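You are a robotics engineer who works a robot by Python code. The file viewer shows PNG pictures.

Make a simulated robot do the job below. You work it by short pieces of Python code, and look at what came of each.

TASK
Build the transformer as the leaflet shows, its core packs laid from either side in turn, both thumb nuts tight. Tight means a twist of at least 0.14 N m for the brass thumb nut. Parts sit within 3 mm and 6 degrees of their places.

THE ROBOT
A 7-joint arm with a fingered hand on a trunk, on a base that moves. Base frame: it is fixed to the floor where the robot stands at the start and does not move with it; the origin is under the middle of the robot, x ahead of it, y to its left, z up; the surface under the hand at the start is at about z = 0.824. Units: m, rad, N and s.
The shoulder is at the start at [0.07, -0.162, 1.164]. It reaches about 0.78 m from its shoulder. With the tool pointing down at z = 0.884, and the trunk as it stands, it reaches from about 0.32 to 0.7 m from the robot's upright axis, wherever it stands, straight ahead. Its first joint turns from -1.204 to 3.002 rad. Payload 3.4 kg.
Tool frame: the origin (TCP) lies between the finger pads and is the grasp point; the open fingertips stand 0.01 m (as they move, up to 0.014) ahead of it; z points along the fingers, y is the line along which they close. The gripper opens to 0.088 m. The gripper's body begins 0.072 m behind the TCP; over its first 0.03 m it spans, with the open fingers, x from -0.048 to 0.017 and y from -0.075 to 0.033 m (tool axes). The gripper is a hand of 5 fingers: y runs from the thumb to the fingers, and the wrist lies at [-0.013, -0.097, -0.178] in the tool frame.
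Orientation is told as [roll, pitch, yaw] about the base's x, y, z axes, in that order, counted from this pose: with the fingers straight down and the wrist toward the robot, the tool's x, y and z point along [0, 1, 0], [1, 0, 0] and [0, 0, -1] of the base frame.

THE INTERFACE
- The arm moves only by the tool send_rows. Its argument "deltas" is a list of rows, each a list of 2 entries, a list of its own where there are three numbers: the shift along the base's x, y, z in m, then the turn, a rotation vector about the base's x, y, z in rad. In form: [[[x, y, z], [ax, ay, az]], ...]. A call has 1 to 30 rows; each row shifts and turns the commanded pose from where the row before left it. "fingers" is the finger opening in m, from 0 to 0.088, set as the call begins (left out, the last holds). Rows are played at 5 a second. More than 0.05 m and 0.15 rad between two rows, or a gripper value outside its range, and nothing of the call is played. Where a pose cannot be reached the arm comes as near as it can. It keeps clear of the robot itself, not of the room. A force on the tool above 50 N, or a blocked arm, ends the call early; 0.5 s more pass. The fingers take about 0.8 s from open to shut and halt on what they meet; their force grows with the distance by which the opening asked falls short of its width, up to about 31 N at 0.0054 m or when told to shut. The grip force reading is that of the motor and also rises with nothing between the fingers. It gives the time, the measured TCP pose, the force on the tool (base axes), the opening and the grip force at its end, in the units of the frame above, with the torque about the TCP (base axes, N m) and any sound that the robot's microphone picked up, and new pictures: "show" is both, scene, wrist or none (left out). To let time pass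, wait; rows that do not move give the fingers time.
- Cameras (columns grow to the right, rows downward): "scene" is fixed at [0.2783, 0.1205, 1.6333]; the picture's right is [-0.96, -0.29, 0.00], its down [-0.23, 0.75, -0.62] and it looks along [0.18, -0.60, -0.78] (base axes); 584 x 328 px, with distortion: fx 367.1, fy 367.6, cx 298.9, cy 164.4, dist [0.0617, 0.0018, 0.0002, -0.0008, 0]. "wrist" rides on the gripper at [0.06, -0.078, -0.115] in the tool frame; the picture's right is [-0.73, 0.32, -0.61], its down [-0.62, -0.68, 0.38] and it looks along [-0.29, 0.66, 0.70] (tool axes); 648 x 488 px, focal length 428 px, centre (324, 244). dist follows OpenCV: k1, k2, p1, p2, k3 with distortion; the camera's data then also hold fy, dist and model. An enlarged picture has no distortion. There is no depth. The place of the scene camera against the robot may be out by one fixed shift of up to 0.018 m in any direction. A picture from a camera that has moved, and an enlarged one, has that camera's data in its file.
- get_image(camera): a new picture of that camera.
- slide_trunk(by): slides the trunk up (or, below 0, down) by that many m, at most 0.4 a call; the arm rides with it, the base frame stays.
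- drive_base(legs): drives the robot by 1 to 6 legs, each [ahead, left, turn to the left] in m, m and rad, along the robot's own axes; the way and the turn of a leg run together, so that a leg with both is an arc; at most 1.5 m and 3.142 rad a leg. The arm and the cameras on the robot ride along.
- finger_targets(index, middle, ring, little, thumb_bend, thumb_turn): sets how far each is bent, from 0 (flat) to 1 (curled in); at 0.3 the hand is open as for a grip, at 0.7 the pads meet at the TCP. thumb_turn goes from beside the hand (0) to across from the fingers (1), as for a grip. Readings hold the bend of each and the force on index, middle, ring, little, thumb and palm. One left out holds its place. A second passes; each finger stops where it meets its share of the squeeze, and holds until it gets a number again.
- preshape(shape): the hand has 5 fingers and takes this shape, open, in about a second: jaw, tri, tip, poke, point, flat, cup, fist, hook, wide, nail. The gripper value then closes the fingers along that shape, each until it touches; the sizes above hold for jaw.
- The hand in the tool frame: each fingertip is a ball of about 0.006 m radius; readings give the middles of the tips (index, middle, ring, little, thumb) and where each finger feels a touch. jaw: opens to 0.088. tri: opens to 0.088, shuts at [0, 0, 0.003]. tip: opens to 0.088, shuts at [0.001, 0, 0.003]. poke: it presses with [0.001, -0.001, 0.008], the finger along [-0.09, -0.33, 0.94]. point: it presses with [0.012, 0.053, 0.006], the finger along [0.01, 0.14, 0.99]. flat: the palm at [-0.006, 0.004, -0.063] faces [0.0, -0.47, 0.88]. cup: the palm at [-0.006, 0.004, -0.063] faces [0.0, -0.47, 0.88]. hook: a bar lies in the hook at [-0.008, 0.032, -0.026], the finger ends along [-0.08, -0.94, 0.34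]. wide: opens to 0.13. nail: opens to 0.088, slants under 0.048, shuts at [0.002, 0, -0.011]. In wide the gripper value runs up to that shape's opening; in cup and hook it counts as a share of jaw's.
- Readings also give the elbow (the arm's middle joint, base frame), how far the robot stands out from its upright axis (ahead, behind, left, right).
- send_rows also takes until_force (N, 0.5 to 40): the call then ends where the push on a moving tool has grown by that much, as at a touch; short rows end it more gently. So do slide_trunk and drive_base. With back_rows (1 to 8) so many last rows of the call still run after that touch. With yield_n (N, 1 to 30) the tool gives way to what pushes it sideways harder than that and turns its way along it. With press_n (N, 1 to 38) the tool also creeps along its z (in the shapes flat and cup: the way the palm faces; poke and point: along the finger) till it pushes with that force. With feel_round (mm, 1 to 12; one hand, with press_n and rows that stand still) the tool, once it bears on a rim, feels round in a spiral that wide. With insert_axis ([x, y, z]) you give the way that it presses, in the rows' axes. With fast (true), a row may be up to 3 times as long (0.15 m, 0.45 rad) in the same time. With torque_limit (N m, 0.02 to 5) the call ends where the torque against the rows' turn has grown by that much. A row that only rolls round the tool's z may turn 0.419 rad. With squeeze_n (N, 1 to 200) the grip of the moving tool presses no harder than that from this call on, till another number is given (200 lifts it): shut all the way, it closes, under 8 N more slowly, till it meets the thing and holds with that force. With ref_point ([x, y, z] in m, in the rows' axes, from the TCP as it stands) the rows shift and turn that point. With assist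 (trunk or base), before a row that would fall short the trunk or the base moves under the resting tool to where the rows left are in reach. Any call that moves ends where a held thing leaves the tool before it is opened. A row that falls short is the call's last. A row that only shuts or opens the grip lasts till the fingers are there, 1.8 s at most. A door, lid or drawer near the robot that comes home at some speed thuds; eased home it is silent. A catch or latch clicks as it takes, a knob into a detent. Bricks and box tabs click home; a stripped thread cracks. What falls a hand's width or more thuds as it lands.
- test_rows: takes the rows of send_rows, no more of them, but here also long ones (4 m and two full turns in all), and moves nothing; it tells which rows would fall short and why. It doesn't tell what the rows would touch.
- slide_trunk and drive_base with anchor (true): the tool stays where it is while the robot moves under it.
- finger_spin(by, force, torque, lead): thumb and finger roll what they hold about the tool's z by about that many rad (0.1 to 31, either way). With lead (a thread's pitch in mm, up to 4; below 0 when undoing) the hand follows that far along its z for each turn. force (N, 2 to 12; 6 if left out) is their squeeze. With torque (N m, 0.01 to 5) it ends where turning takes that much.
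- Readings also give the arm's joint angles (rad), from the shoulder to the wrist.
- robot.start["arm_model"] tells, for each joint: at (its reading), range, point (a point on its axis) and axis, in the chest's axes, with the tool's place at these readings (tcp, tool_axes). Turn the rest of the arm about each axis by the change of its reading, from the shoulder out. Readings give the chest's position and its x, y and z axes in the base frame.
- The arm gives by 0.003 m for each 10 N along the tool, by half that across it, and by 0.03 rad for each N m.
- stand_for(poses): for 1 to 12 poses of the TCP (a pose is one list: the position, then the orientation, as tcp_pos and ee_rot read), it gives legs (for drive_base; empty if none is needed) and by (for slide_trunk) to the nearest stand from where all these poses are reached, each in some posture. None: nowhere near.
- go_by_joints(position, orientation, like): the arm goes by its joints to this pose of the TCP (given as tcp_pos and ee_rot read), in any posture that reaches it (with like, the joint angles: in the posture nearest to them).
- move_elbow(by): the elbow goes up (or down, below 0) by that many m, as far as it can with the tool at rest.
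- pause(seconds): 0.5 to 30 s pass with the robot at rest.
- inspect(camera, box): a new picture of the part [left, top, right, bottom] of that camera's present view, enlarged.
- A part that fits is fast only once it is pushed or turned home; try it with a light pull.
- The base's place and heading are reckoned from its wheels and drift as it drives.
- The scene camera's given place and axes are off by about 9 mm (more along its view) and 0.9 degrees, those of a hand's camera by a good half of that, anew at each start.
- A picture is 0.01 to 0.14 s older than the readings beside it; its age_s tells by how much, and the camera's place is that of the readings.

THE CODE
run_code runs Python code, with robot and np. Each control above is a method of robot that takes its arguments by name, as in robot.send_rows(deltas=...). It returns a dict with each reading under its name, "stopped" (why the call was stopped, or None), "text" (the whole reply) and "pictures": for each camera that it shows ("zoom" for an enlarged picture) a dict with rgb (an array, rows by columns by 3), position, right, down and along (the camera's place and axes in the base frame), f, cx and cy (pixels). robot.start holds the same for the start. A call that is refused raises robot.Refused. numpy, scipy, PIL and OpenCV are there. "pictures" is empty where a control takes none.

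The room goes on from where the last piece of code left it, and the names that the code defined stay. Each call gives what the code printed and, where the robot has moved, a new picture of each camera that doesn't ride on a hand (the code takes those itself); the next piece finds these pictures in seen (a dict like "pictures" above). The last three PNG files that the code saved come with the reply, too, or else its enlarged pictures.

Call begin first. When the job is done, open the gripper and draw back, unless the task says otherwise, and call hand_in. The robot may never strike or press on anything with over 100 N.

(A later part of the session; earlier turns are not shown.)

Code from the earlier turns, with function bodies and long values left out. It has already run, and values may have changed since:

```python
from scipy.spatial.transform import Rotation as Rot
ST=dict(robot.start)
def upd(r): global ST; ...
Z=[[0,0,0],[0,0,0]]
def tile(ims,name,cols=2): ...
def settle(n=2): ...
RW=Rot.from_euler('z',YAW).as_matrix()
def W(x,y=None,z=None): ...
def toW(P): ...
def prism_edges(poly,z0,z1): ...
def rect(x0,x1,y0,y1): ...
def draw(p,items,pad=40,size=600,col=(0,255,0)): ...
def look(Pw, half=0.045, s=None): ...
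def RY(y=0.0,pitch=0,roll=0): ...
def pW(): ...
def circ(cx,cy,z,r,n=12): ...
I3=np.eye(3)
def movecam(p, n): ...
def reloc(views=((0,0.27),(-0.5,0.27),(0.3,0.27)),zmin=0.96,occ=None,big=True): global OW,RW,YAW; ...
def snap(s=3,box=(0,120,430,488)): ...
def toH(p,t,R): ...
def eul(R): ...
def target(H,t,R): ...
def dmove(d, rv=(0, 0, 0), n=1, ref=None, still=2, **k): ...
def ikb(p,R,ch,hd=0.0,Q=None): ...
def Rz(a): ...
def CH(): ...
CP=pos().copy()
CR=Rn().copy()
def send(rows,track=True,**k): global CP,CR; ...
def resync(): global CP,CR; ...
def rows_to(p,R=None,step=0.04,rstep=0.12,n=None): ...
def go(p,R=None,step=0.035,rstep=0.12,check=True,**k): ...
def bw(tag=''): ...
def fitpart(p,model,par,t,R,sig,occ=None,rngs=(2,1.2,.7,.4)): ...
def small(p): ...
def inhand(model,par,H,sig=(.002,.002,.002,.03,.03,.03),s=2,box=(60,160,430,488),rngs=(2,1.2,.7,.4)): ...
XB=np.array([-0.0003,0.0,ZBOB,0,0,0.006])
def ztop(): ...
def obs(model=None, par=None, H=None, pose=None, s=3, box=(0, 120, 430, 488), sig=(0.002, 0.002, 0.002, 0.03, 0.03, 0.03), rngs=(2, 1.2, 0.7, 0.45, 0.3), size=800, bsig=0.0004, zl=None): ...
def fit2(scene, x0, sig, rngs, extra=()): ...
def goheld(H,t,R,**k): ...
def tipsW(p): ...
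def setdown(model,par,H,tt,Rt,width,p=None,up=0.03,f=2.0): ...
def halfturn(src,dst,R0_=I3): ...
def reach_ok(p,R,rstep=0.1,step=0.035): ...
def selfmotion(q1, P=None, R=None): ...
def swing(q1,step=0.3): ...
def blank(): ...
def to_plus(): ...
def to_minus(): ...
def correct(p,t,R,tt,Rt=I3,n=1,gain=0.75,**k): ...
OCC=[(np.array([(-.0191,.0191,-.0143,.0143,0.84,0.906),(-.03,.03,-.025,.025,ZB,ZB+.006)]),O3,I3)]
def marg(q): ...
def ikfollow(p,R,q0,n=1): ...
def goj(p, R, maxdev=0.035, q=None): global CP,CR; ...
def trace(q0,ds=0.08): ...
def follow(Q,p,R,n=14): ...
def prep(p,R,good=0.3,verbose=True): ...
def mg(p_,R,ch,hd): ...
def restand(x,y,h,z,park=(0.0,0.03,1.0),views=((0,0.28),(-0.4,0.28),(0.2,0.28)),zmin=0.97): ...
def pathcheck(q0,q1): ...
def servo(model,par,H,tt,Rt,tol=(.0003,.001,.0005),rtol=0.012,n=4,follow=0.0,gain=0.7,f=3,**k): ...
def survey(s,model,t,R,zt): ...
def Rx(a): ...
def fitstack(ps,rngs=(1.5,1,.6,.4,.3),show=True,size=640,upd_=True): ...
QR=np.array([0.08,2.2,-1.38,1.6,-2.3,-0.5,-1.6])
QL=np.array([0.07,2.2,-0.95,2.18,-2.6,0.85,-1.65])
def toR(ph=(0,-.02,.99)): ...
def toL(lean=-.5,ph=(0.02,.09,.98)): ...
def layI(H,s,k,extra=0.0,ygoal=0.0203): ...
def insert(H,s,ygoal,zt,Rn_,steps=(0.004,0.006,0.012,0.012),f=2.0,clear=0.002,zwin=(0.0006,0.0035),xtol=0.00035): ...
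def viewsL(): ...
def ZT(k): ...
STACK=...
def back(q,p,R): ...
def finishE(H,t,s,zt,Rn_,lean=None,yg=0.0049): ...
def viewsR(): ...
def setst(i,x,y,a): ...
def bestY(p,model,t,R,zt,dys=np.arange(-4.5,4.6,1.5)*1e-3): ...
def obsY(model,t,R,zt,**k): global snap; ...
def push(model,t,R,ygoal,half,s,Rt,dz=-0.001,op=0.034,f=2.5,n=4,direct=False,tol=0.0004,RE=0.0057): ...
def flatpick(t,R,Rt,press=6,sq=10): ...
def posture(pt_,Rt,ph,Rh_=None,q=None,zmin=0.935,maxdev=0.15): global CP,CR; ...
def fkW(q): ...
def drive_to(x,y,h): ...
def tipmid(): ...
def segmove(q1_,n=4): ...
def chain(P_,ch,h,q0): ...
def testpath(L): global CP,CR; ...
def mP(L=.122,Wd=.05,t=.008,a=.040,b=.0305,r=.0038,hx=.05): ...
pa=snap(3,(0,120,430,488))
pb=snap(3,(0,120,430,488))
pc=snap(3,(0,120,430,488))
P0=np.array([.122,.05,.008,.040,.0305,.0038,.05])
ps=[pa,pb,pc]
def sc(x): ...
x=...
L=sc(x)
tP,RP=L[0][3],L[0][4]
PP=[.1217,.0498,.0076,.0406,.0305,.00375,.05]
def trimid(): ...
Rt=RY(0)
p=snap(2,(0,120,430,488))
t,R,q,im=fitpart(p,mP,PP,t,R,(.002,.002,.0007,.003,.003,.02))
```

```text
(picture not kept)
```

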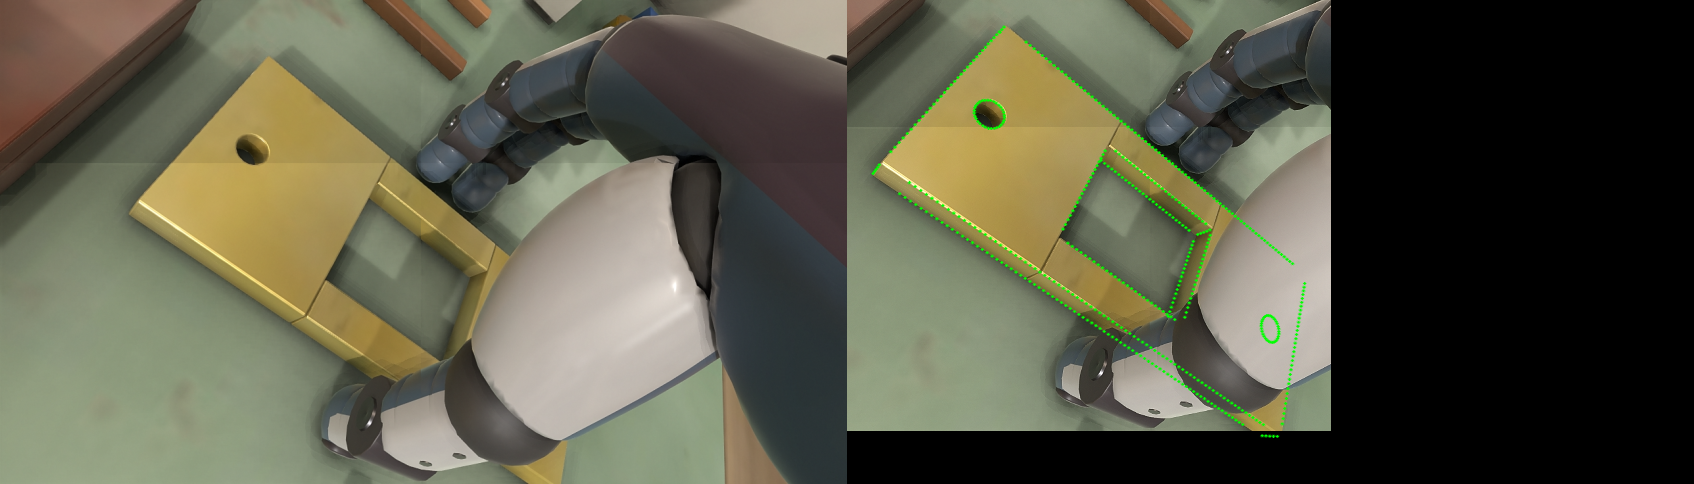

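```python
blank()
send([Z]*3,fingers=0.054); send([Z]*6,fingers=0.0,squeeze_n=18); bw('shut'); print(ST['fingertips'],ST['finger forces'])
p=snap(2,(0,120,430,488)); t,R,q,im=fitpart(p,mP,PP,t,R,(.002,.002,.0007,.01,.01,.02)); H=toH(p,t,R); print(np.round(H[0]*1000,1),eul(R),q)
dmove([0,0,0.008],n=3,still=4); bw('lifted'); print(ST['fingertips'],ST['finger forces'])
p,t,R,H,im=inhand(mP,PP,H,box=(0,120,430,488),rngs=(3,2,1.2,.7,.4))
settle(6); p,t,R,H,im=inhand(mP,PP,H,box=(0,120,430,488)); bw()
tile([small(p),im],'a.png')
```

```text
shut W [  44.4 -128.4  833.9] [-0.001  0.    -0.001] F [0.3 0.  1.5] w 0.0415 g 17.7  touch: [[0.0062, 0.0264, 0.0032], [-0.0073, 0.0256, 0.0042], -, -, [-0.0003, -0.0247, 0.0024]]
[[0.0075, 0.0291, 0.0025], [-0.0075, 0.0287, 0.0029], [-0.021, -0.006, -0.0531], [-0.03, -0.0058, -0.058], [-0.0001, -0.0287, 0.0036]] [8.7, 10.1, 0.1, 0.0, 18.3, 0.0]
[0.2 0.8 1.6] [-0.0048  0.0018  1.5639] [(210, 407)]
lifted W [  46.1 -128.5  841.2] [-0.001  0.     0.001] F [ 0.2  0.  -2.7] w 0.0414 g 17.8  touch: [[0.0072, 0.0256, 0.0027], [-0.007, 0.0258, 0.0027], -, -, [-0.0001, -0.0244, 0.003]]
[[0.0075, 0.0291, 0.0025], [-0.0075, 0.0287, 0.0029], [-0.0212, -0.0049, -0.0546], [-0.0309, -0.0053, -0.0594], [-0.0001, -0.0287, 0.0036]] [8.6, 8.7, 0.0, 0.0, 17.4, 0.0]
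in hand [0.1 0.7 1.9] at [  46.1 -127.6  839.8] [-0.0021 -0.0146  1.5643] [(216, 408)]
in hand [0.2 0.7 1.9] at [  46.1 -127.6  839.7] [-0.0018 -0.0191  1.5665] [(228, 432)]
 W [  46.  -128.5  841.1] [-0.001  0.     0.001] F [-0.1 -0.  -3.1] w 0.0414 g 18.2  touch: [[0.0071, 0.0267, 0.0027], [-0.0075, 0.0255, 0.0029], -, -, [0.0001, -0.0243, 0.0037]]
at 1257 s; pictures: scene, z.png, a.png
```

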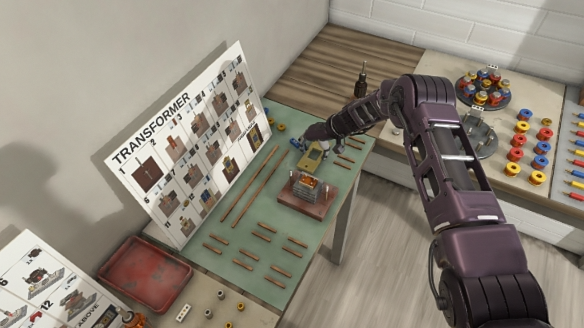

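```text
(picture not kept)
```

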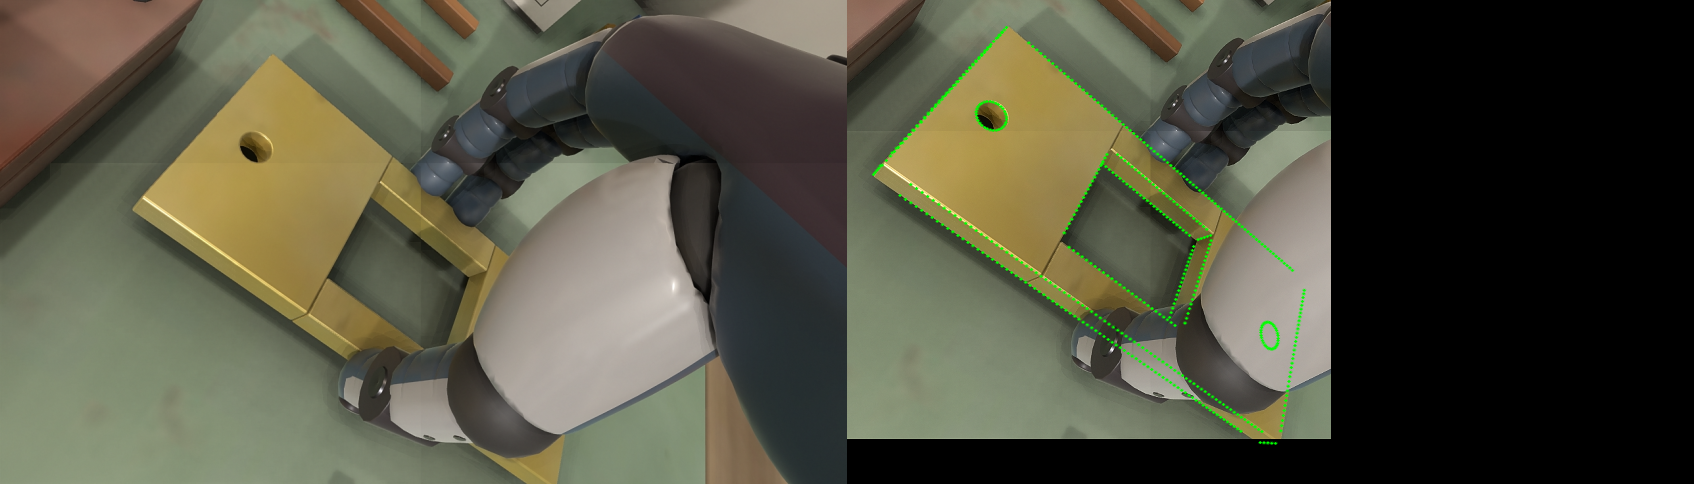

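```python
blank()
settle(10); p,t,R,H,im=inhand(mP,PP,H,box=(0,120,430,488)); bw()
assert abs(eul(R)[1])<0.035 and H[0][2]<0.0026
goheld(H,[.045,-.129,.932],Rz(np.pi/2),step=0.012); p,t,R,H,im=inhand(mP,PP,H,box=(0,120,430,488))
goheld(H,[.02,-.07,.932],Rz(np.pi/4),step=0.012,rstep=0.07); print(ST['joint angles']); p,t,R,H,im=inhand(mP,PP,H,box=(0,120,430,488))
tp,Rt=target(H,[0,0,.8986],I3); print(prep(tp,RW@Rt))
goheld(H,[0,0,.93],I3,step=0.012,rstep=0.07); bw(); print(ST['joint angles'])
p,t,R,H,im=inhand(mP,PP,H,box=(0,120,430,488))
tile([small(p),im],'a.png')
```

```text
in hand [0.2 0.7 1.9] at [  46.1 -127.6  839.7] [-0.0018 -0.0193  1.5666] [(230, 432)]
 W [  46.1 -128.5  841.1] [-0.001  0.     0.001] F [-0.1 -0.2 -2.9] w 0.0414 g 17.7  touch: [[0.0066, 0.026, 0.003], [-0.0065, 0.0256, 0.0029], -, -, [-0.0005, -0.0239, 0.0035]]
in hand [0.2 0.9 2.3] at [  44.8 -127.9  931.3] [-0.0055 -0.0167  1.576 ] [(222, 432)]
[0.33, 2.086, -1.155, 1.843, -2.136, 0.675, -1.358]
in hand [-0.3  0.7  2.3] at [ 20.2 -68.8 930.6] [0.0097 0.0056 0.7878] [(230, 432)]
prep: now -0.09 best 0.32 k 8 [-0.38  2.07 -0.52  1.87 -1.76  1.1  -0.59]
   joints [-0.058, 2.194, -1.047, 1.84, -2.213, 0.445, -1.07] elbow [0.2278, -0.3216, 1.3255]
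0.31866809681823005
 W [  1.8   1.8 931.7] [-0.026  0.    -1.573] F [-0.3 -0.4 -3.1] w 0.0413 g 18.0  touch: [[0.0072, 0.0257, 0.0031], [-0.0073, 0.0258, 0.0033], -, -, [0.0001, -0.0243, 0.0027]]
[-0.311, 2.168, -0.565, 1.895, -1.677, 1.079, -0.644]
in hand [0.1 0.5 1.9] at [  1.3   1.  930. ] [-0.0004  0.0167 -0.0136] [(189, 408)]
at 1270 s; pictures: scene, z.png, a.png
```

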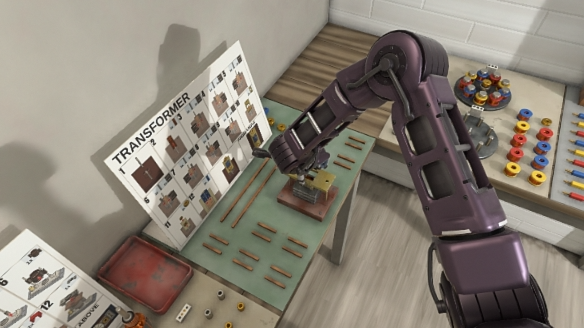

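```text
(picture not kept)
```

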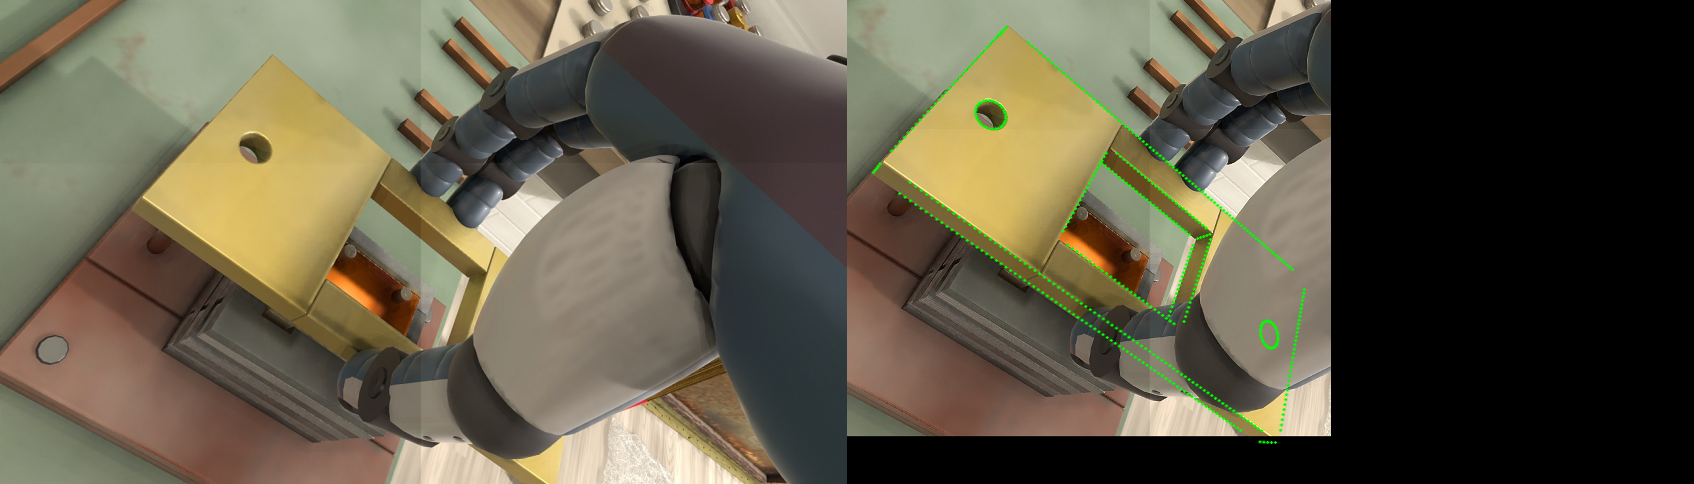

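```python
blank()
XB[[0,1,5]]=[-.0004,-.0003,0.0]
p,t,R,H,xb,im=obs(mP,PP,H,zl=ZT(7),rngs=(4,3,2,1.2,.7,.45,.3),bsig=0.0003,sig=(.001,.001,.001,.02,.02,.02))
p,t,R,H,xb,im=servo(mP,PP,H,[0,0,.9222],I3,tol=(.0003,.0003,.0008),rtol=.005,n=6,zl=ZT(7),bsig=0.0003,sig=(.001,.001,.001,.02,.02,.02),rngs=(3,2,1.2,.7,.45,.3),f=2); bw()
tile([small(p),im],'a.png')
```

```text
cam [-0.4 -0.4  0.1] bob [-0.5  -0.28] 0.002 [(47, 65), (52, 54), (203, 230)] part [  1.04   0.68 930.21] [ 0.0006  0.0181 -0.0147]
cam [-0.3 -0.3  0.2] bob [-0.5  -0.24] 0.002 [(44, 65), (52, 54), (202, 230)] part [  1.08   0.76 930.28] [ 0.0009  0.0183 -0.0145]
cam [-0.4 -0.6 -0.3] bob [-0.43 -0.24] 0.001 [(77, 96), (40, 42), (202, 230)] part [  0.42  -0.11 923.55] [ 0.0052 -0.0007 -0.0034]
cam [-0.5  0.2  0.4] bob [-0.36 -0.31] -0.001 [(85, 96), (40, 42), (195, 222)] part [ -0.33   0.11 922.56] [0.007  0.0047 0.0126]
cam [ 0.2 -0.7 -0.3] bob [-0.47 -0.29] 0.001 [(67, 98), (39, 42), (211, 247)] part [  0.29  -0.04 923.3 ] [-0.0044 -0.0002  0.0047]
cam [ 0.1 -0.5 -0.3] bob [-0.35 -0.29] 0.001 [(71, 98), (41, 42), (192, 228)] part [ -0.04   0.15 921.67] [-0.0032 -0.0021 -0.0064]
cam [ 0.2 -0.4 -0.2] bob [-0.41 -0.31] 0.001 [(73, 98), (40, 42), (193, 228)] part [ -0.04   0.15 921.8 ] [-0.0034 -0.003  -0.0061]
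cam [ 0.2 -0.4  0.1] bob [-0.37 -0.33] 0.0 [(79, 96), (40, 42), (199, 228)] part [ -0.41  -0.42 921.69] [0.0064 0.0024 0.0024]
 W [ -0.7  -0.4 922.8] [-0.011  0.005 -1.562] F [-0.1  0.1 -3.3] w 0.0411 g 18.1  touch: [[0.0071, 0.0253, 0.0027], [-0.0067, 0.0265, 0.0031], -, -, [-0.0002, -0.0238, 0.003]]
at 1276 s; pictures: scene, z.png, a.png
```

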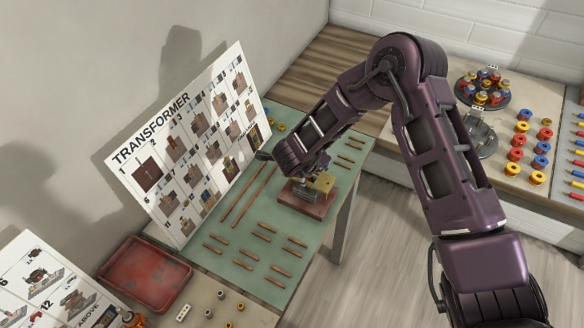

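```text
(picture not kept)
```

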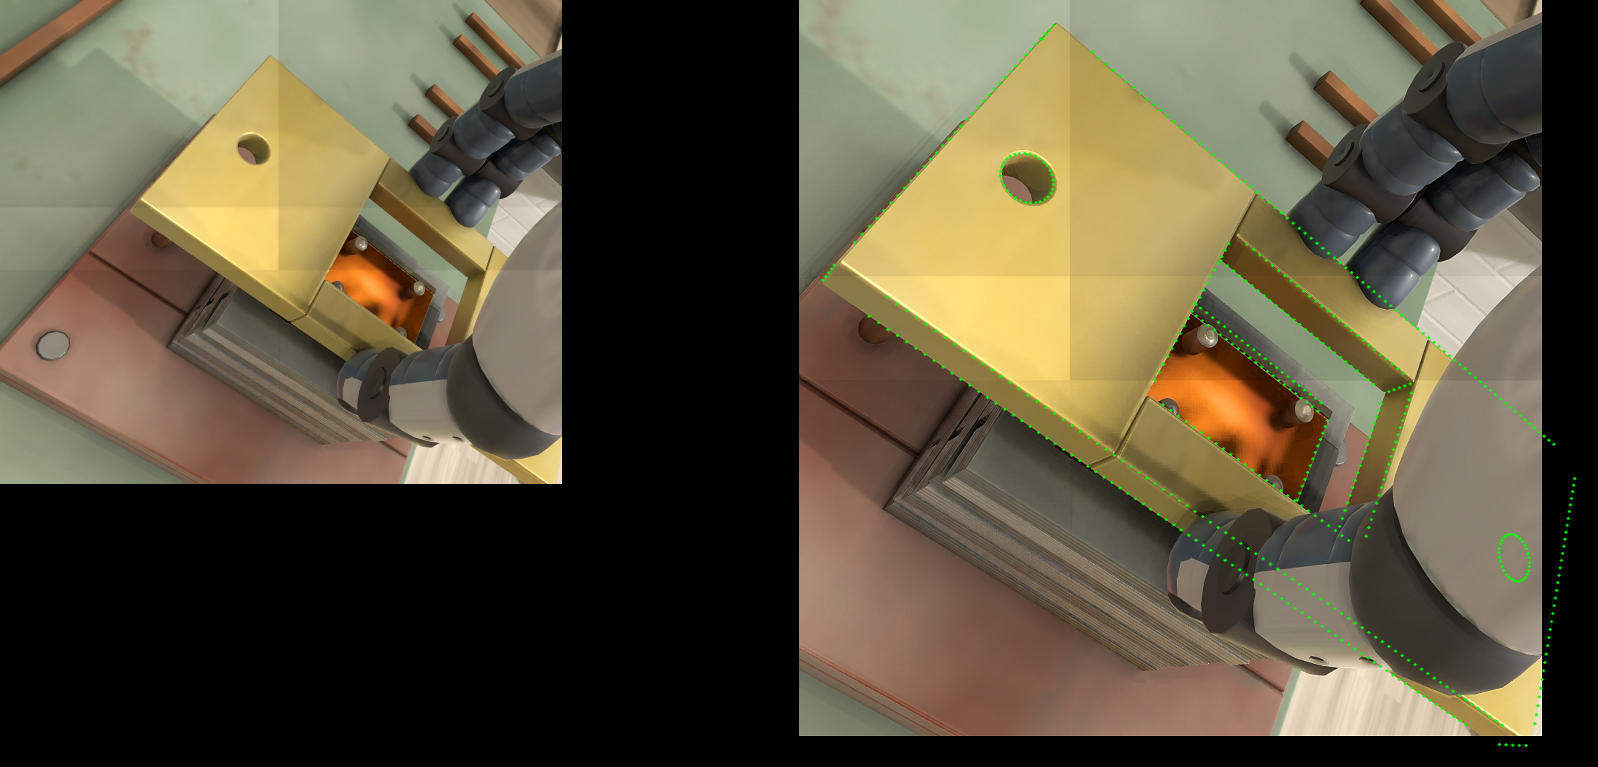

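```python
blank()
KP=dict(zl=ZT(7),bsig=0.0003,sig=(.001,.001,.001,.02,.02,.02),rngs=(2.5,1.6,1.1,.7,.45,.3))
for i in range(4):
    e=-t[:2]*0.5
    r=dmove([e[0],e[1],-0.0017],n=2,until_force=1.2); settle(2); bw()
    p,t,R,H,xb,im=obs(mP,PP,H,**KP); print('    moment',ST['moment'])
    if r['stopped'] or abs(eul(R)[1])>0.02: break
tile([small(p),im],'a.png')
```

```text
W [  0.4   0.3 922.1] [-0.011  0.005 -1.562] F [-0.1 -0.  -3.1] w 0.0411 g 18.1  touch: [[0.0075, 0.0263, 0.0029], [-0.007, 0.0259, 0.0026], -, -, [0.0005, -0.024, 0.0034]]
cam [ 0.1  0.  -0.2] bob [-0.31 -0.4 ] 0.001 [(78, 95), (42, 44), (194, 229)] part [  0.25  -0.48 920.51] [0.0051 0.003  0.0026]
    moment [0.03, 0.03, -0.01]
 W [ -0.8   0.6 919.3] [-0.011  0.005 -1.562] F [ 0.1 -0.1 -2.8] w 0.0411 g 17.7  touch: [[0.0066, 0.0256, 0.0029], [-0.0073, 0.0263, 0.0033], -, -, [0.0006, -0.0237, 0.0021]]
cam [-0.2 -0.2  0.4] bob [-0.3  -0.27] 0.0 [(71, 94), (42, 45), (198, 229)] part [ -0.01   0.35 918.7 ] [0.006  0.0004 0.0031]
    moment [0.03, 0.01, -0.02]
 W [  1.2   0.9 918.3] [-0.011  0.005 -1.562] F [-0.3  0.  -2.9] w 0.0411 g 18.3  touch: [[0.0074, 0.0256, 0.003], [-0.0074, 0.0253, 0.0025], -, -, [0.0004, -0.0235, 0.0029]]
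cam [-0.5 -0.7  1. ] bob [-0.26 -0.25] 0.001 [(75, 88), (45, 45), (194, 228)] part [  0.53   0.37 917.02] [0.006  0.0029 0.002 ]
    moment [0.01, 0.05, 0.0]
 W [  0.4  -0.3 917.4] [-0.011  0.005 -1.562] F [ 0.3 -0.1 -2.8] w 0.0411 g 18.0  touch: [[0.007, 0.025, 0.0033], [-0.0062, 0.0262, 0.0025], -, -, [-0.0002, -0.0242, 0.0033]]
cam [0.2 0.2 0.7] bob [-0.37 -0.57] 0.001 [(70, 87), (46, 47), (194, 228)] part [  0.55   0.05 916.47] [0.0056 0.0025 0.0009]
    moment [0.01, 0.01, 0.01]
at 1281 s; pictures: scene, z.png, a.png
```

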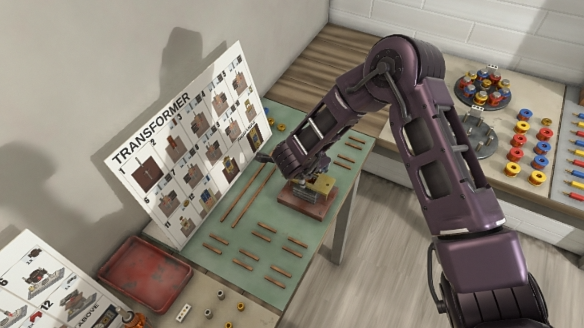

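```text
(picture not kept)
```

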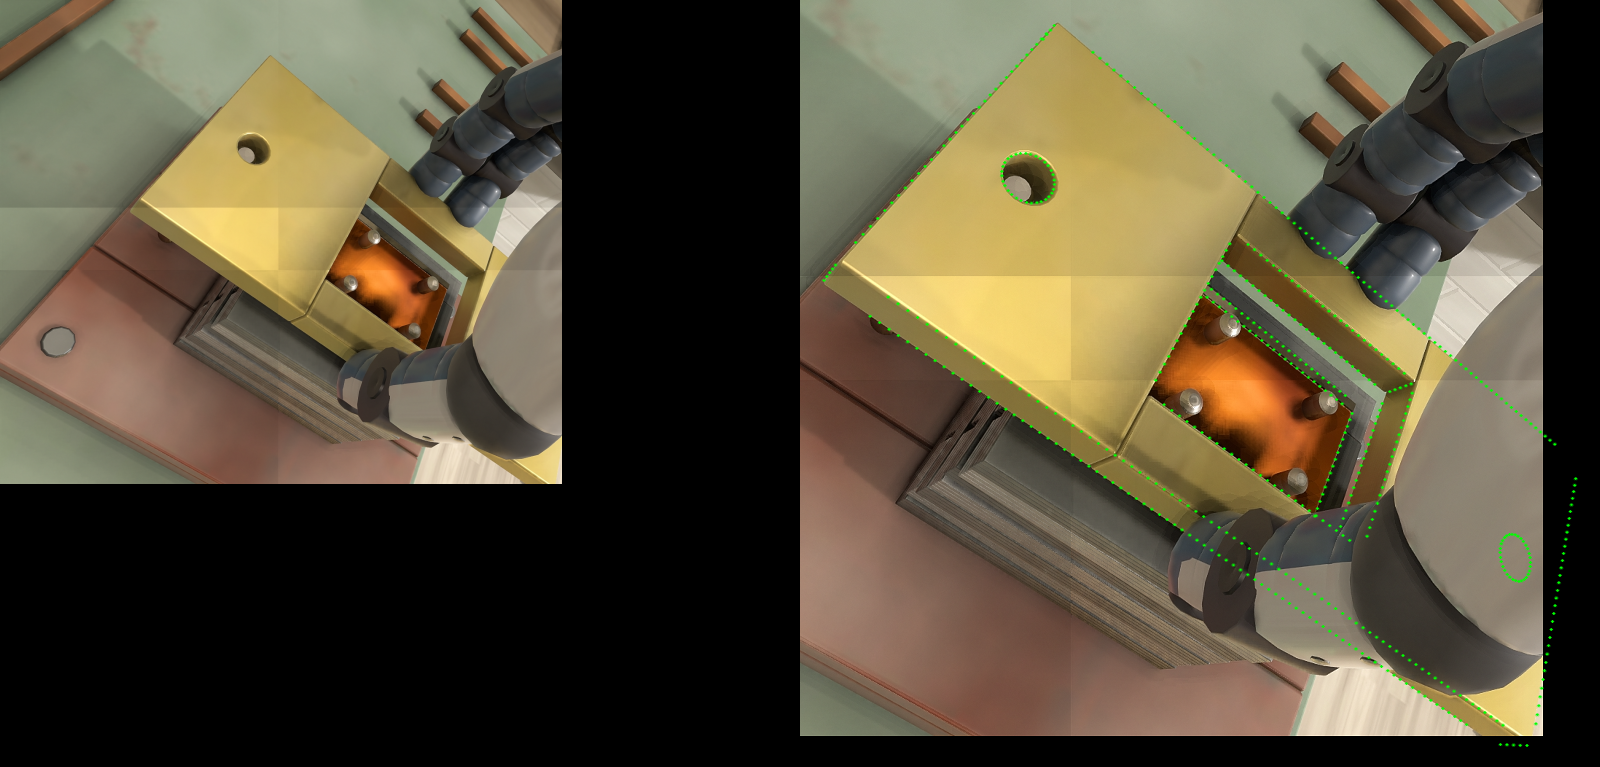

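```python
blank()
for i in range(9):
    e=(np.array([-.0002,-.00015])-t[:2])*0.5
    dz=0.003 if t[2]>0.9025 else 0.002
    r=dmove([e[0],e[1],-dz],n=2,until_force=1.5); settle(2); bw()
    p,t,R,H,xb,im=obs(mP,PP,H,**KP)
    if r['stopped'] or abs(eul(R)[1])>0.025 or ST['mean force'][2]>-1.5: break
tile([small(p),im],'a.png')
```

```text
W [ -1.1   0.2 915. ] [-0.009  0.004 -1.563] F [ 0.1 -0.  -3. ] w 0.0411 g 18.5  touch: [[0.0075, 0.0261, 0.0025], [-0.0073, 0.0262, 0.0027], -, -, [0.0002, -0.0241, 0.0027]]
cam [ 0.3 -1.  -0.4] bob [-0.59 -0.27] 0.0 [(73, 84), (47, 47), (200, 229)] part [ -0.41  -0.59 913.27] [0.0063 0.001  0.0012]
 W [ -0.3   1.1 911.9] [-0.009  0.004 -1.563] F [ 0.2  0.3 -2.5] w 0.0411 g 17.8  touch: [[0.0065, 0.0255, 0.0029], [-0.0065, 0.0248, 0.0031], -, -, [0.0014, -0.0233, 0.003]]
cam [ 0.2 -0.6  0.9] bob [-0.38 -0.62] -0.001 [(66, 100), (48, 48), (196, 229)] part [  0.25   0.34 911.35] [ 0.0069  0.0004 -0.001 ]
 W [ -0.8   0.9 908.2] [-0.009  0.004 -1.563] F [ 0.5  0.1 -2.9] w 0.0411 g 18.0  touch: [[0.0068, 0.0264, 0.0032], [-0.0069, 0.0248, 0.0031], -, -, [0.0007, -0.0246, 0.0032]]
cam [-0.1 -0.8  0.2] bob [-0.4  -0.48] 0.001 [(94, 102), (37, 38), (192, 228)] part [ -0.7   -0.75 906.91] [ 0.0055  0.0054 -0.0037]
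 W [ -1.4   0.9 905. ] [-0.009  0.004 -1.563] F [-0.7  0.5 -3. ] w 0.0407 g 17.8  touch: [[0.0067, 0.0249, 0.0032], [-0.0071, 0.0252, 0.0029], -, -, [0.0013, -0.0255, 0.0024]]
cam [-0.8 -0.7  0.2] bob [-0.39 -0.38] -0.0 [(92, 105), (62, 64), (177, 209)] part [ -0.69  -1.15 903.59] [ 0.0092  0.0015 -0.001 ]
 W [  0.1  -0.4 902.9] [-0.009  0.005 -1.562] F [ 0.6  0.  -3. ] w 0.0407 g 17.8  touch: [[0.0073, 0.0248, 0.003], [-0.0069, 0.0254, 0.0039], -, -, [0.0009, -0.0248, 0.0025]]
cam [-0.2 -0.3  0.1] bob [ 0.34 -0.5 ] -0.001 [(104, 107), (76, 76), (171, 205)] part [ -0.58  -0.3  901.54] [ 0.0102  0.0209 -0.0055]
 W [ -0.3  -0.3 902.5] [-0.008  0.004 -1.563] F [ 0.1 -0.2 -2.7] w 0.0407 g 17.9  touch: [[0.0068, 0.0251, 0.0032], [-0.0069, 0.0258, 0.0028], -, -, [-0.0002, -0.025, 0.0021]]
cam [-0.2  0.  -0.5] bob [-0.41 -0.45] 0.002 [(102, 108), (81, 83), (168, 206)] part [ -0.51  -0.37 899.93] [ 0.0097  0.0126 -0.0011]
 W [  1.1   0.6 900.4] [-0.008  0.003 -1.561] F [-0.1  0.2 -1. ] w 0.0407 g 17.8  touch: [[0.0067, 0.0251, 0.0031], [-0.0067, 0.0255, 0.0029], -, -, [-0.0003, -0.0248, 0.0021]]
cam [-1.1 -0.9  0. ] bob [-0.65 -0.44] 0.001 [(104, 110), (76, 85), (147, 188)] part [ -0.44  -0.82 898.12] [-0.0009  0.0053  0.0014]
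at 1291 s; pictures: scene, z.png, a.png
```

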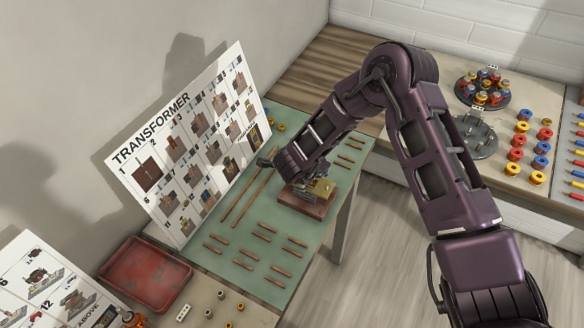

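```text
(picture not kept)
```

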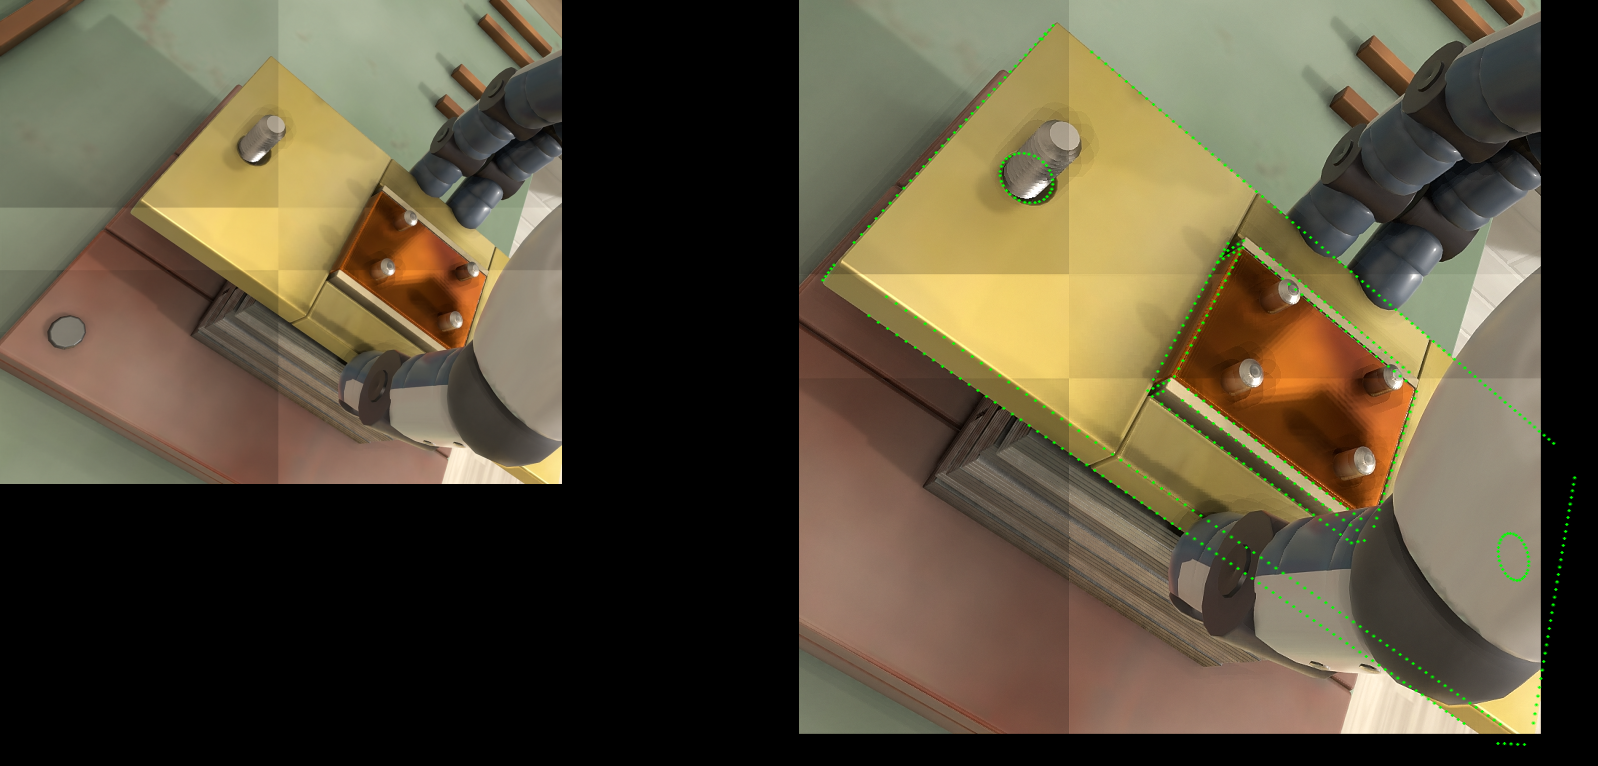

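```python
blank()
r=dmove([0,0,-0.0006],n=1,until_force=1.5); settle(1); bw()
send([Z]*4,fingers=0.06); dmove([0,0,0.035],n=4); bw()
p,t,R,_,xb,im=obs(mP,PP,pose=([0,0,.8984],I3),**KP)
go([0,-.03,.97],RY(-.8),step=0.02); go([-.015,-.04,.965],RY(0)); print(ST['joint angles'])
p2,t,R,_,xb,im2=obs(mP,PP,pose=([0,0,.8984],I3),**KP)
tile([im,im2],'a.png')
```

```text
W [  1.    0.5 900.4] [-0.008  0.003 -1.561] F [ 0.9  0.2 -0.9] w 0.0407 g 18.2  touch: [[0.0071, 0.0243, 0.0024], [-0.0075, 0.025, 0.0036], -, -, [0.0011, -0.0251, 0.0022]]
 W [  0.3  -1.  933.3] [-0.008  0.005 -1.561] F [-0.2 -0.2  0.5] w 0.0607 g 0.1 
cam [-0.4 -0.3  0.6] bob [-0.68 -0.41] 0.003 [(96, 106), (106, 116), (140, 213)] part [ -0.52  -0.85 897.6 ] [0.0025 0.016  0.    ]
[0.374, 2.29, -1.384, 1.918, -2.676, -0.049, -1.463]
cam [ 0.7 -0.8 -0.2] bob [-0.75 -0.49] 0.0 [(224, 252), (120, 126), (229, 332)] part [  0.87  -0.29 897.64] [-0.0081  0.0108  0.0015]
at 1299 s; pictures: scene, z.png, a.png
```

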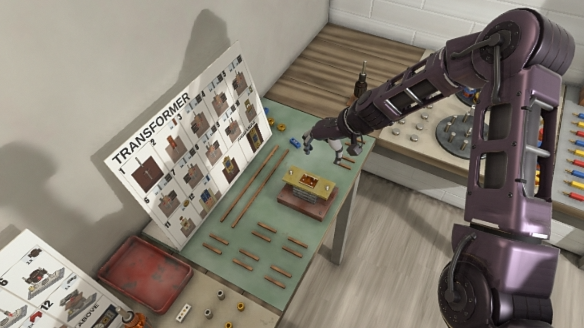

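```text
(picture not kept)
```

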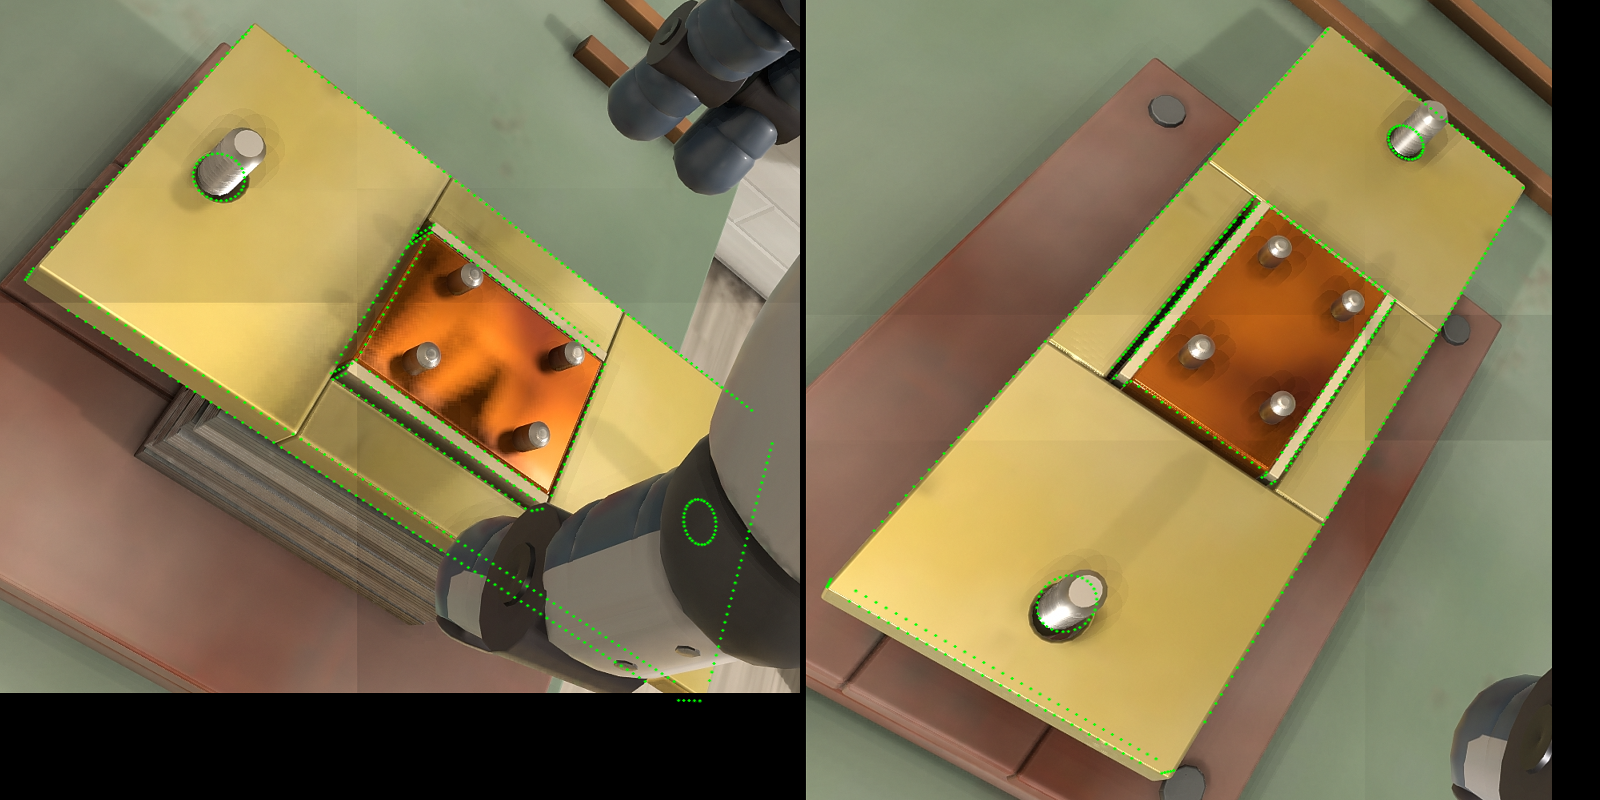

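```python
blank()
PLATE=(*mP(*PP),np.array([-.0003,-.0005,.8982]),I3); XB[[0,1,5]]=[-.0007,-.0004,0.001]
go([0,-.05,1.0],RY(0))
P_=[((.177,-.178,.835),RY(0)),((.218,-.185,.835),RY(0)),((.25,-.21,.835),RY(0)),((.05,0,.91),RY(0)),((-.05,0,.91),RY(0))]
res=[]
for x in (-0.04,0.0,0.03):
  for y in (-0.22,-0.16,-0.1,-0.04):
    for h in (-0.2,0.0,0.2,0.35):
      for z in (1.05,1.11,1.17):
        o=[ikb(W(p_),R_,np.array([x,y,z]),h,Q=np.array([QR,QL],float)) for p_,R_ in P_]; ms=[round(float(m),2) for q,m in o]
        res.append((min(ms),min(ms[:2]+ms[3:]),x,y,h,z,ms,[round(float(q[5]),1) for q,m in o]))
for r_ in sorted(res,reverse=True)[:8]: print(r_)
print()
for r_ in sorted(res,key=lambda a:-a[1])[:8]: print(r_)
print(toW(np.array([0.,0,0])), W(-.09,0,0), W(-.09,-.25,0))
```

```text
(-0.06, -0.06, -0.04, -0.22, 0.2, 1.05, [0.38, 0.17, -0.01, 0.33, -0.06], [0.4, 0.4, -0.5, 1.0, 1.1])
(-0.09, -0.08, 0.03, -0.22, -0.2, 1.05, [0.12, 0.02, -0.09, -0.03, -0.08], [0.4, 0.4, 0.5, 1.0, 1.1])
(-0.1, -0.08, -0.04, -0.22, 0.35, 1.17, [0.45, 0.27, -0.1, 0.29, -0.08], [0.7, 0.7, 0.6, 1.0, 1.5])
(-0.1, -0.1, 0.0, -0.22, 0.0, 1.05, [0.25, 0.12, -0.04, 0.15, -0.1], [0.4, 0.4, 0.5, 1.0, 1.1])
(-0.13, -0.08, 0.0, -0.16, 0.0, 1.05, [0.22, 0.0, -0.13, 0.3, -0.08], [0.4, 0.5, -0.6, 0.9, 1.0])
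(-0.13, -0.11, 0.0, -0.22, 0.0, 1.11, [0.09, -0.03, -0.13, 0.14, -0.11], [0.3, 0.2, -0.3, 1.0, 1.2])
(-0.13, -0.13, -0.04, -0.22, 0.35, 1.05, [0.53, 0.34, 0.12, 0.26, -0.13], [0.3, 0.5, -0.4, 1.0, 1.1])
(-0.14, -0.14, -0.04, -0.22, 0.35, 1.11, [0.51, 0.18, -0.07, 0.25, -0.14], [0.4, 0.3, -0.4, 1.0, 1.1])

(-1.0, 0.02, 0.03, -0.04, 0.35, 1.05, [0.51, 0.17, -1.0, 0.2, 0.02], [-0.6, -0.7, -0.9, 0.4, 0.8])
(-1.0, -0.01, 0.03, -0.04, 0.2, 1.05, [0.33, -0.01, -1.0, 0.34, 0.01], [-0.5, -0.7, -0.7, 0.5, 0.6])
(-1.0, -0.03, -0.04, -0.16, 0.2, 1.05, [0.22, 0.06, -1.0, 0.37, -0.03], [0.5, -0.4, -0.8, 0.9, 1.0])
(-0.19, -0.04, -0.04, -0.22, 0.0, 1.05, [0.12, -0.04, -0.19, 0.11, 0.06], [0.4, 0.5, -0.6, 0.9, 1.1])
(-0.06, -0.06, -0.04, -0.22, 0.2, 1.05, [0.38, 0.17, -0.01, 0.33, -0.06], [0.4, 0.4, -0.5, 1.0, 1.1])
(-1.0, -0.06, 0.0, -0.22, -0.2, 1.05, [0.05, -0.06, -1.0, -0.06, -0.03], [0.4, 0.4, -0.5, 0.9, 1.1])
(-0.19, -0.07, -0.04, -0.22, 0.2, 1.11, [0.17, 0.0, -0.19, 0.33, -0.07], [0.0, -0.2, -0.4, 0.9, 1.1])
(-1.0, -0.07, -0.04, -0.1, 0.35, 1.05, [0.32, -0.07, -1.0, 0.41, 0.03], [-0.5, -0.7, -0.7, 0.7, 0.8])
[-0.48496395  0.29557476  0.        ] [ 0.33408349 -0.3629727   0.        ] [ 0.2882519  -0.60873572  0.        ]
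at 1300 s; pictures: scene, z.png
```

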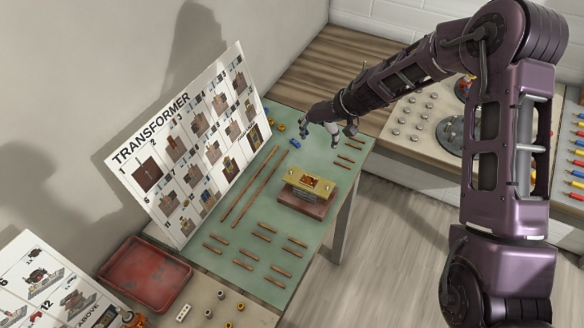

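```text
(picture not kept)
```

```python
blank()
P_=[((.177,-.178,.835),RY(0)),((.218,-.185,.835),RY(0)),((.25,-.21,.835),RY(0)),((.2,-.19,.92),RY(0)),((.1,-.15,.96),RY(0))]
res=[]
for x in (-0.03,0.0,0.03):
  for y in (-0.22,-0.18,-0.14,-0.08):
    for h in (0.2,0.35,0.5):
      for z in (1.02,1.06,1.10):
        o=[ikb(W(p_),R_,np.array([x,y,z]),h,Q=np.array([QR],float)) for p_,R_ in P_]; ms=[round(float(m),2) for q,m in o]
        res.append((min(ms),x,y,h,z,ms,[round(float(q[5]),1) for q,m in o]))
for r_ in sorted(res,reverse=True)[:10]: print(r_)
print()
P_=[((.05,0,.91),RY(0)),((-.05,0,.91),RY(0)),((.05,0,.91),RY(-.6)),((-.05,0,.91),RY(-.6)),((.05,0,.91),RY(.5)),((-.05,0,.91),RY(.5))]
res=[]
for x in (-0.05,-0.01):
  for y in (0.0,0.05,0.1,0.15):
    for h in (0.2,0.35,0.5):
      for z in (1.12,1.17,1.22):
        o=[ikb(W(p_),R_,np.array([x,y,z]),h,Q=np.array([QR],float)) for p_,R_ in P_]; ms=[round(float(m),2) for q,m in o]
        res.append((min(ms),x,y,h,z,ms,[round(float(q[5]),1) for q,m in o]))
for r_ in sorted(res,reverse=True)[:8]: print(r_)
```

```text
(0.2, 0.03, -0.22, 0.35, 1.1, [0.64, 0.51, 0.37, 0.2, 0.29], [0.4, 0.1, -0.1, -0.1, 0.5])
(0.17, 0.0, -0.22, 0.35, 1.1, [0.59, 0.38, 0.2, 0.17, 0.28], [0.3, -0.0, -0.2, -0.2, 0.4])
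(0.15, 0.03, -0.22, 0.5, 1.1, [0.58, 0.56, 0.52, 0.25, 0.15], [0.3, 0.1, -0.2, -0.1, 0.4])
(0.12, 0.0, -0.22, 0.5, 1.1, [0.59, 0.51, 0.42, 0.26, 0.12], [0.2, -0.0, -0.3, -0.2, 0.2])
(0.11, 0.03, -0.18, 0.2, 1.1, [0.5, 0.29, 0.11, 0.14, 0.11], [0.2, -0.1, -0.3, -0.2, 0.1])
(0.1, 0.03, -0.22, 0.2, 1.1, [0.6, 0.34, 0.17, 0.1, 0.35], [0.5, 0.1, -0.1, -0.1, 0.6])
(0.1, 0.0, -0.14, 0.5, 1.1, [0.56, 0.51, 0.1, 0.37, 0.11], [-0.2, -0.4, -0.6, -0.5, -0.2])
(0.09, 0.03, -0.14, 0.35, 1.1, [0.53, 0.45, 0.17, 0.29, 0.09], [-0.1, -0.2, -0.4, -0.4, -0.1])
(0.08, 0.03, -0.14, 0.5, 1.1, [0.55, 0.58, 0.42, 0.35, 0.08], [-0.1, -0.3, -0.5, -0.4, -0.2])
(0.08, 0.03, -0.18, 0.35, 1.1, [0.57, 0.46, 0.29, 0.24, 0.08], [0.1, -0.1, -0.3, -0.2, 0.0])

(0.47, -0.05, 0.1, 0.35, 1.17, [0.53, 0.47, 0.58, 0.51, 0.47, 0.51], [-0.2, -0.0, 0.4, 0.7, -0.8, -0.6])
(0.45, -0.01, 0.1, 0.2, 1.17, [0.49, 0.51, 0.68, 0.45, 0.47, 0.47], [-0.1, 0.1, 0.6, 0.8, -0.7, -0.5])
(0.43, -0.01, 0.15, 0.35, 1.17, [0.58, 0.46, 0.54, 0.43, 0.45, 0.51], [-0.4, -0.3, 0.2, 0.5, -0.9, -0.8])
(0.42, -0.05, 0.05, 0.35, 1.17, [0.53, 0.47, 0.67, 0.42, 0.5, 0.46], [-0.0, 0.3, 0.7, 0.9, -0.6, -0.4])
(0.41, -0.05, 0.05, 0.2, 1.17, [0.44, 0.54, 0.59, 0.43, 0.41, 0.47], [0.0, 0.3, 0.8, 1.0, -0.5, -0.3])
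(0.4, -0.01, 0.1, 0.35, 1.17, [0.53, 0.4, 0.6, 0.42, 0.49, 0.46], [-0.2, 0.0, 0.5, 0.7, -0.7, -0.6])
(0.37, -0.05, 0.1, 0.5, 1.22, [0.66, 0.46, 0.68, 0.37, 0.42, 0.6], [-0.3, -0.0, 0.4, 0.6, -0.8, -0.6])
(0.36, -0.05, 0.1, 0.5, 1.17, [0.57, 0.38, 0.56, 0.36, 0.49, 0.49], [-0.3, -0.1, 0.3, 0.6, -0.8, -0.7])
at 1300 s; pictures: z.png
```

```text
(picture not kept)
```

```python
blank()
upd(robot.preshape(shape='tip')); send([Z]*3,fingers=0.04)
go([0,0.03,1.01],RY(0)); print(ST['joint angles'])
drive_to(0.02,-0.2,0.42)
go([.12,-.17,1.01],RY(0.05)); r=upd(robot.slide_trunk(by=1.11-CH()[2])); resync(); print(CH(),pW(),ST['joint angles'])
go([.15,-.2,.92],RY(0)); print(ST['joint angles'])
p=snap(2,(0,0,648,488)); tile([small(p)],'a.png')
```

```text
[0.194, 2.423, -1.126, 2.082, -2.393, 0.047, -1.541]
None [0.0155, -0.1954, 0.427] [ 0.095 -0.167  1.006]
[ 0.0177 -0.1999  1.1107] [ 0.11818101 -0.16984067  0.9529    ] [0.068, 2.419, -1.058, 1.986, -2.323, -0.01, -1.524]
[-0.024, 2.278, -1.03, 1.801, -2.313, -0.023, -1.524]
at 1310 s; pictures: scene, z.png, a.png
```

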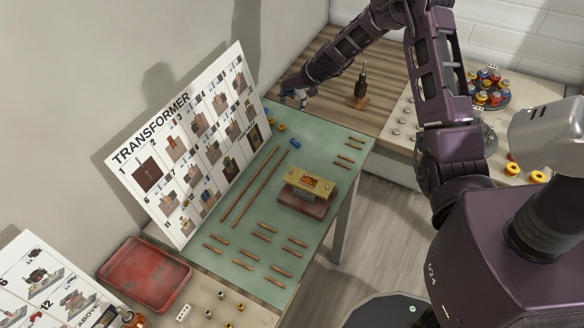

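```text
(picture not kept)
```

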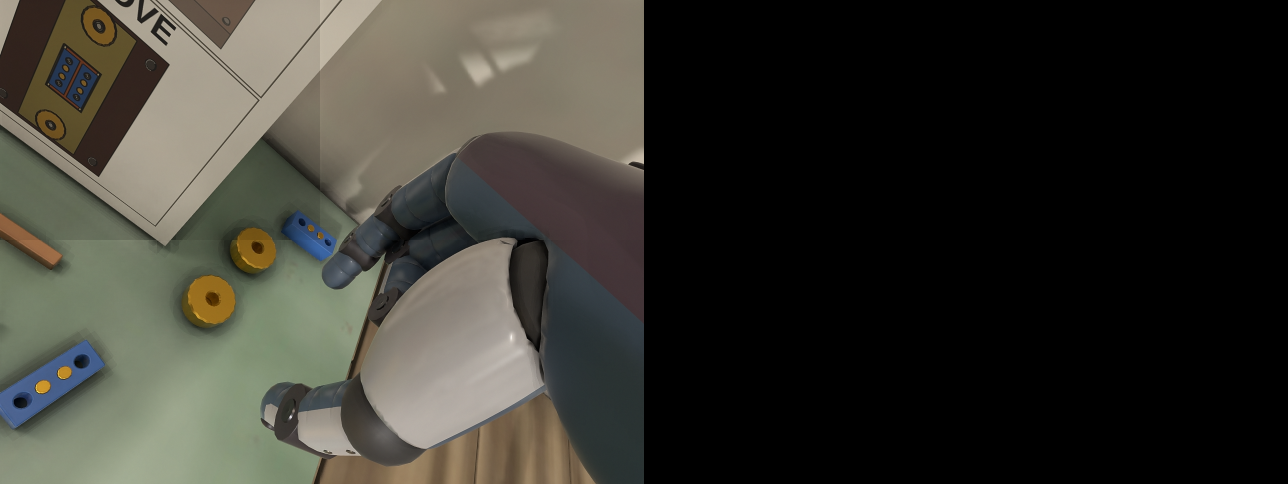

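```python
blank()
go([.16,-.21,.885],RY(0)); za=look([.177,-.178,.835],0.02); za2=look([.218,-.185,.835],0.02); zb1=look([.25,-.21,.835],0.025); pa=snap(3,(0,120,430,488))
go([.13,-.215,.87],RY(0,-0.25,0),step=0.02); zb=look([.177,-.178,.835],0.02); zb2=look([.218,-.185,.835],0.02); zb3=look([.25,-.21,.835],0.025); pb=snap(3,(0,120,430,488))
A=lambda p: np.asarray(p['rgb']).astype(np.uint8)
tile([A(za),A(za2),A(zb1),A(zb),A(zb2),A(zb3)],'a.png',3)
```

```text
at 1312 s; pictures: scene, z.png, a.png
```

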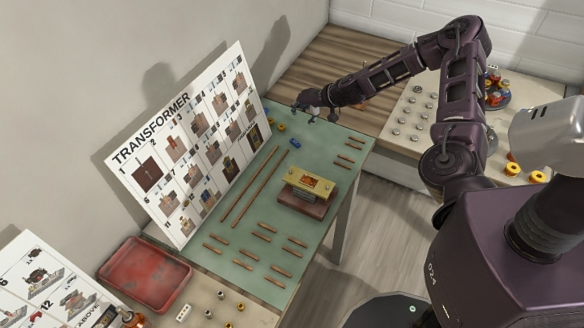

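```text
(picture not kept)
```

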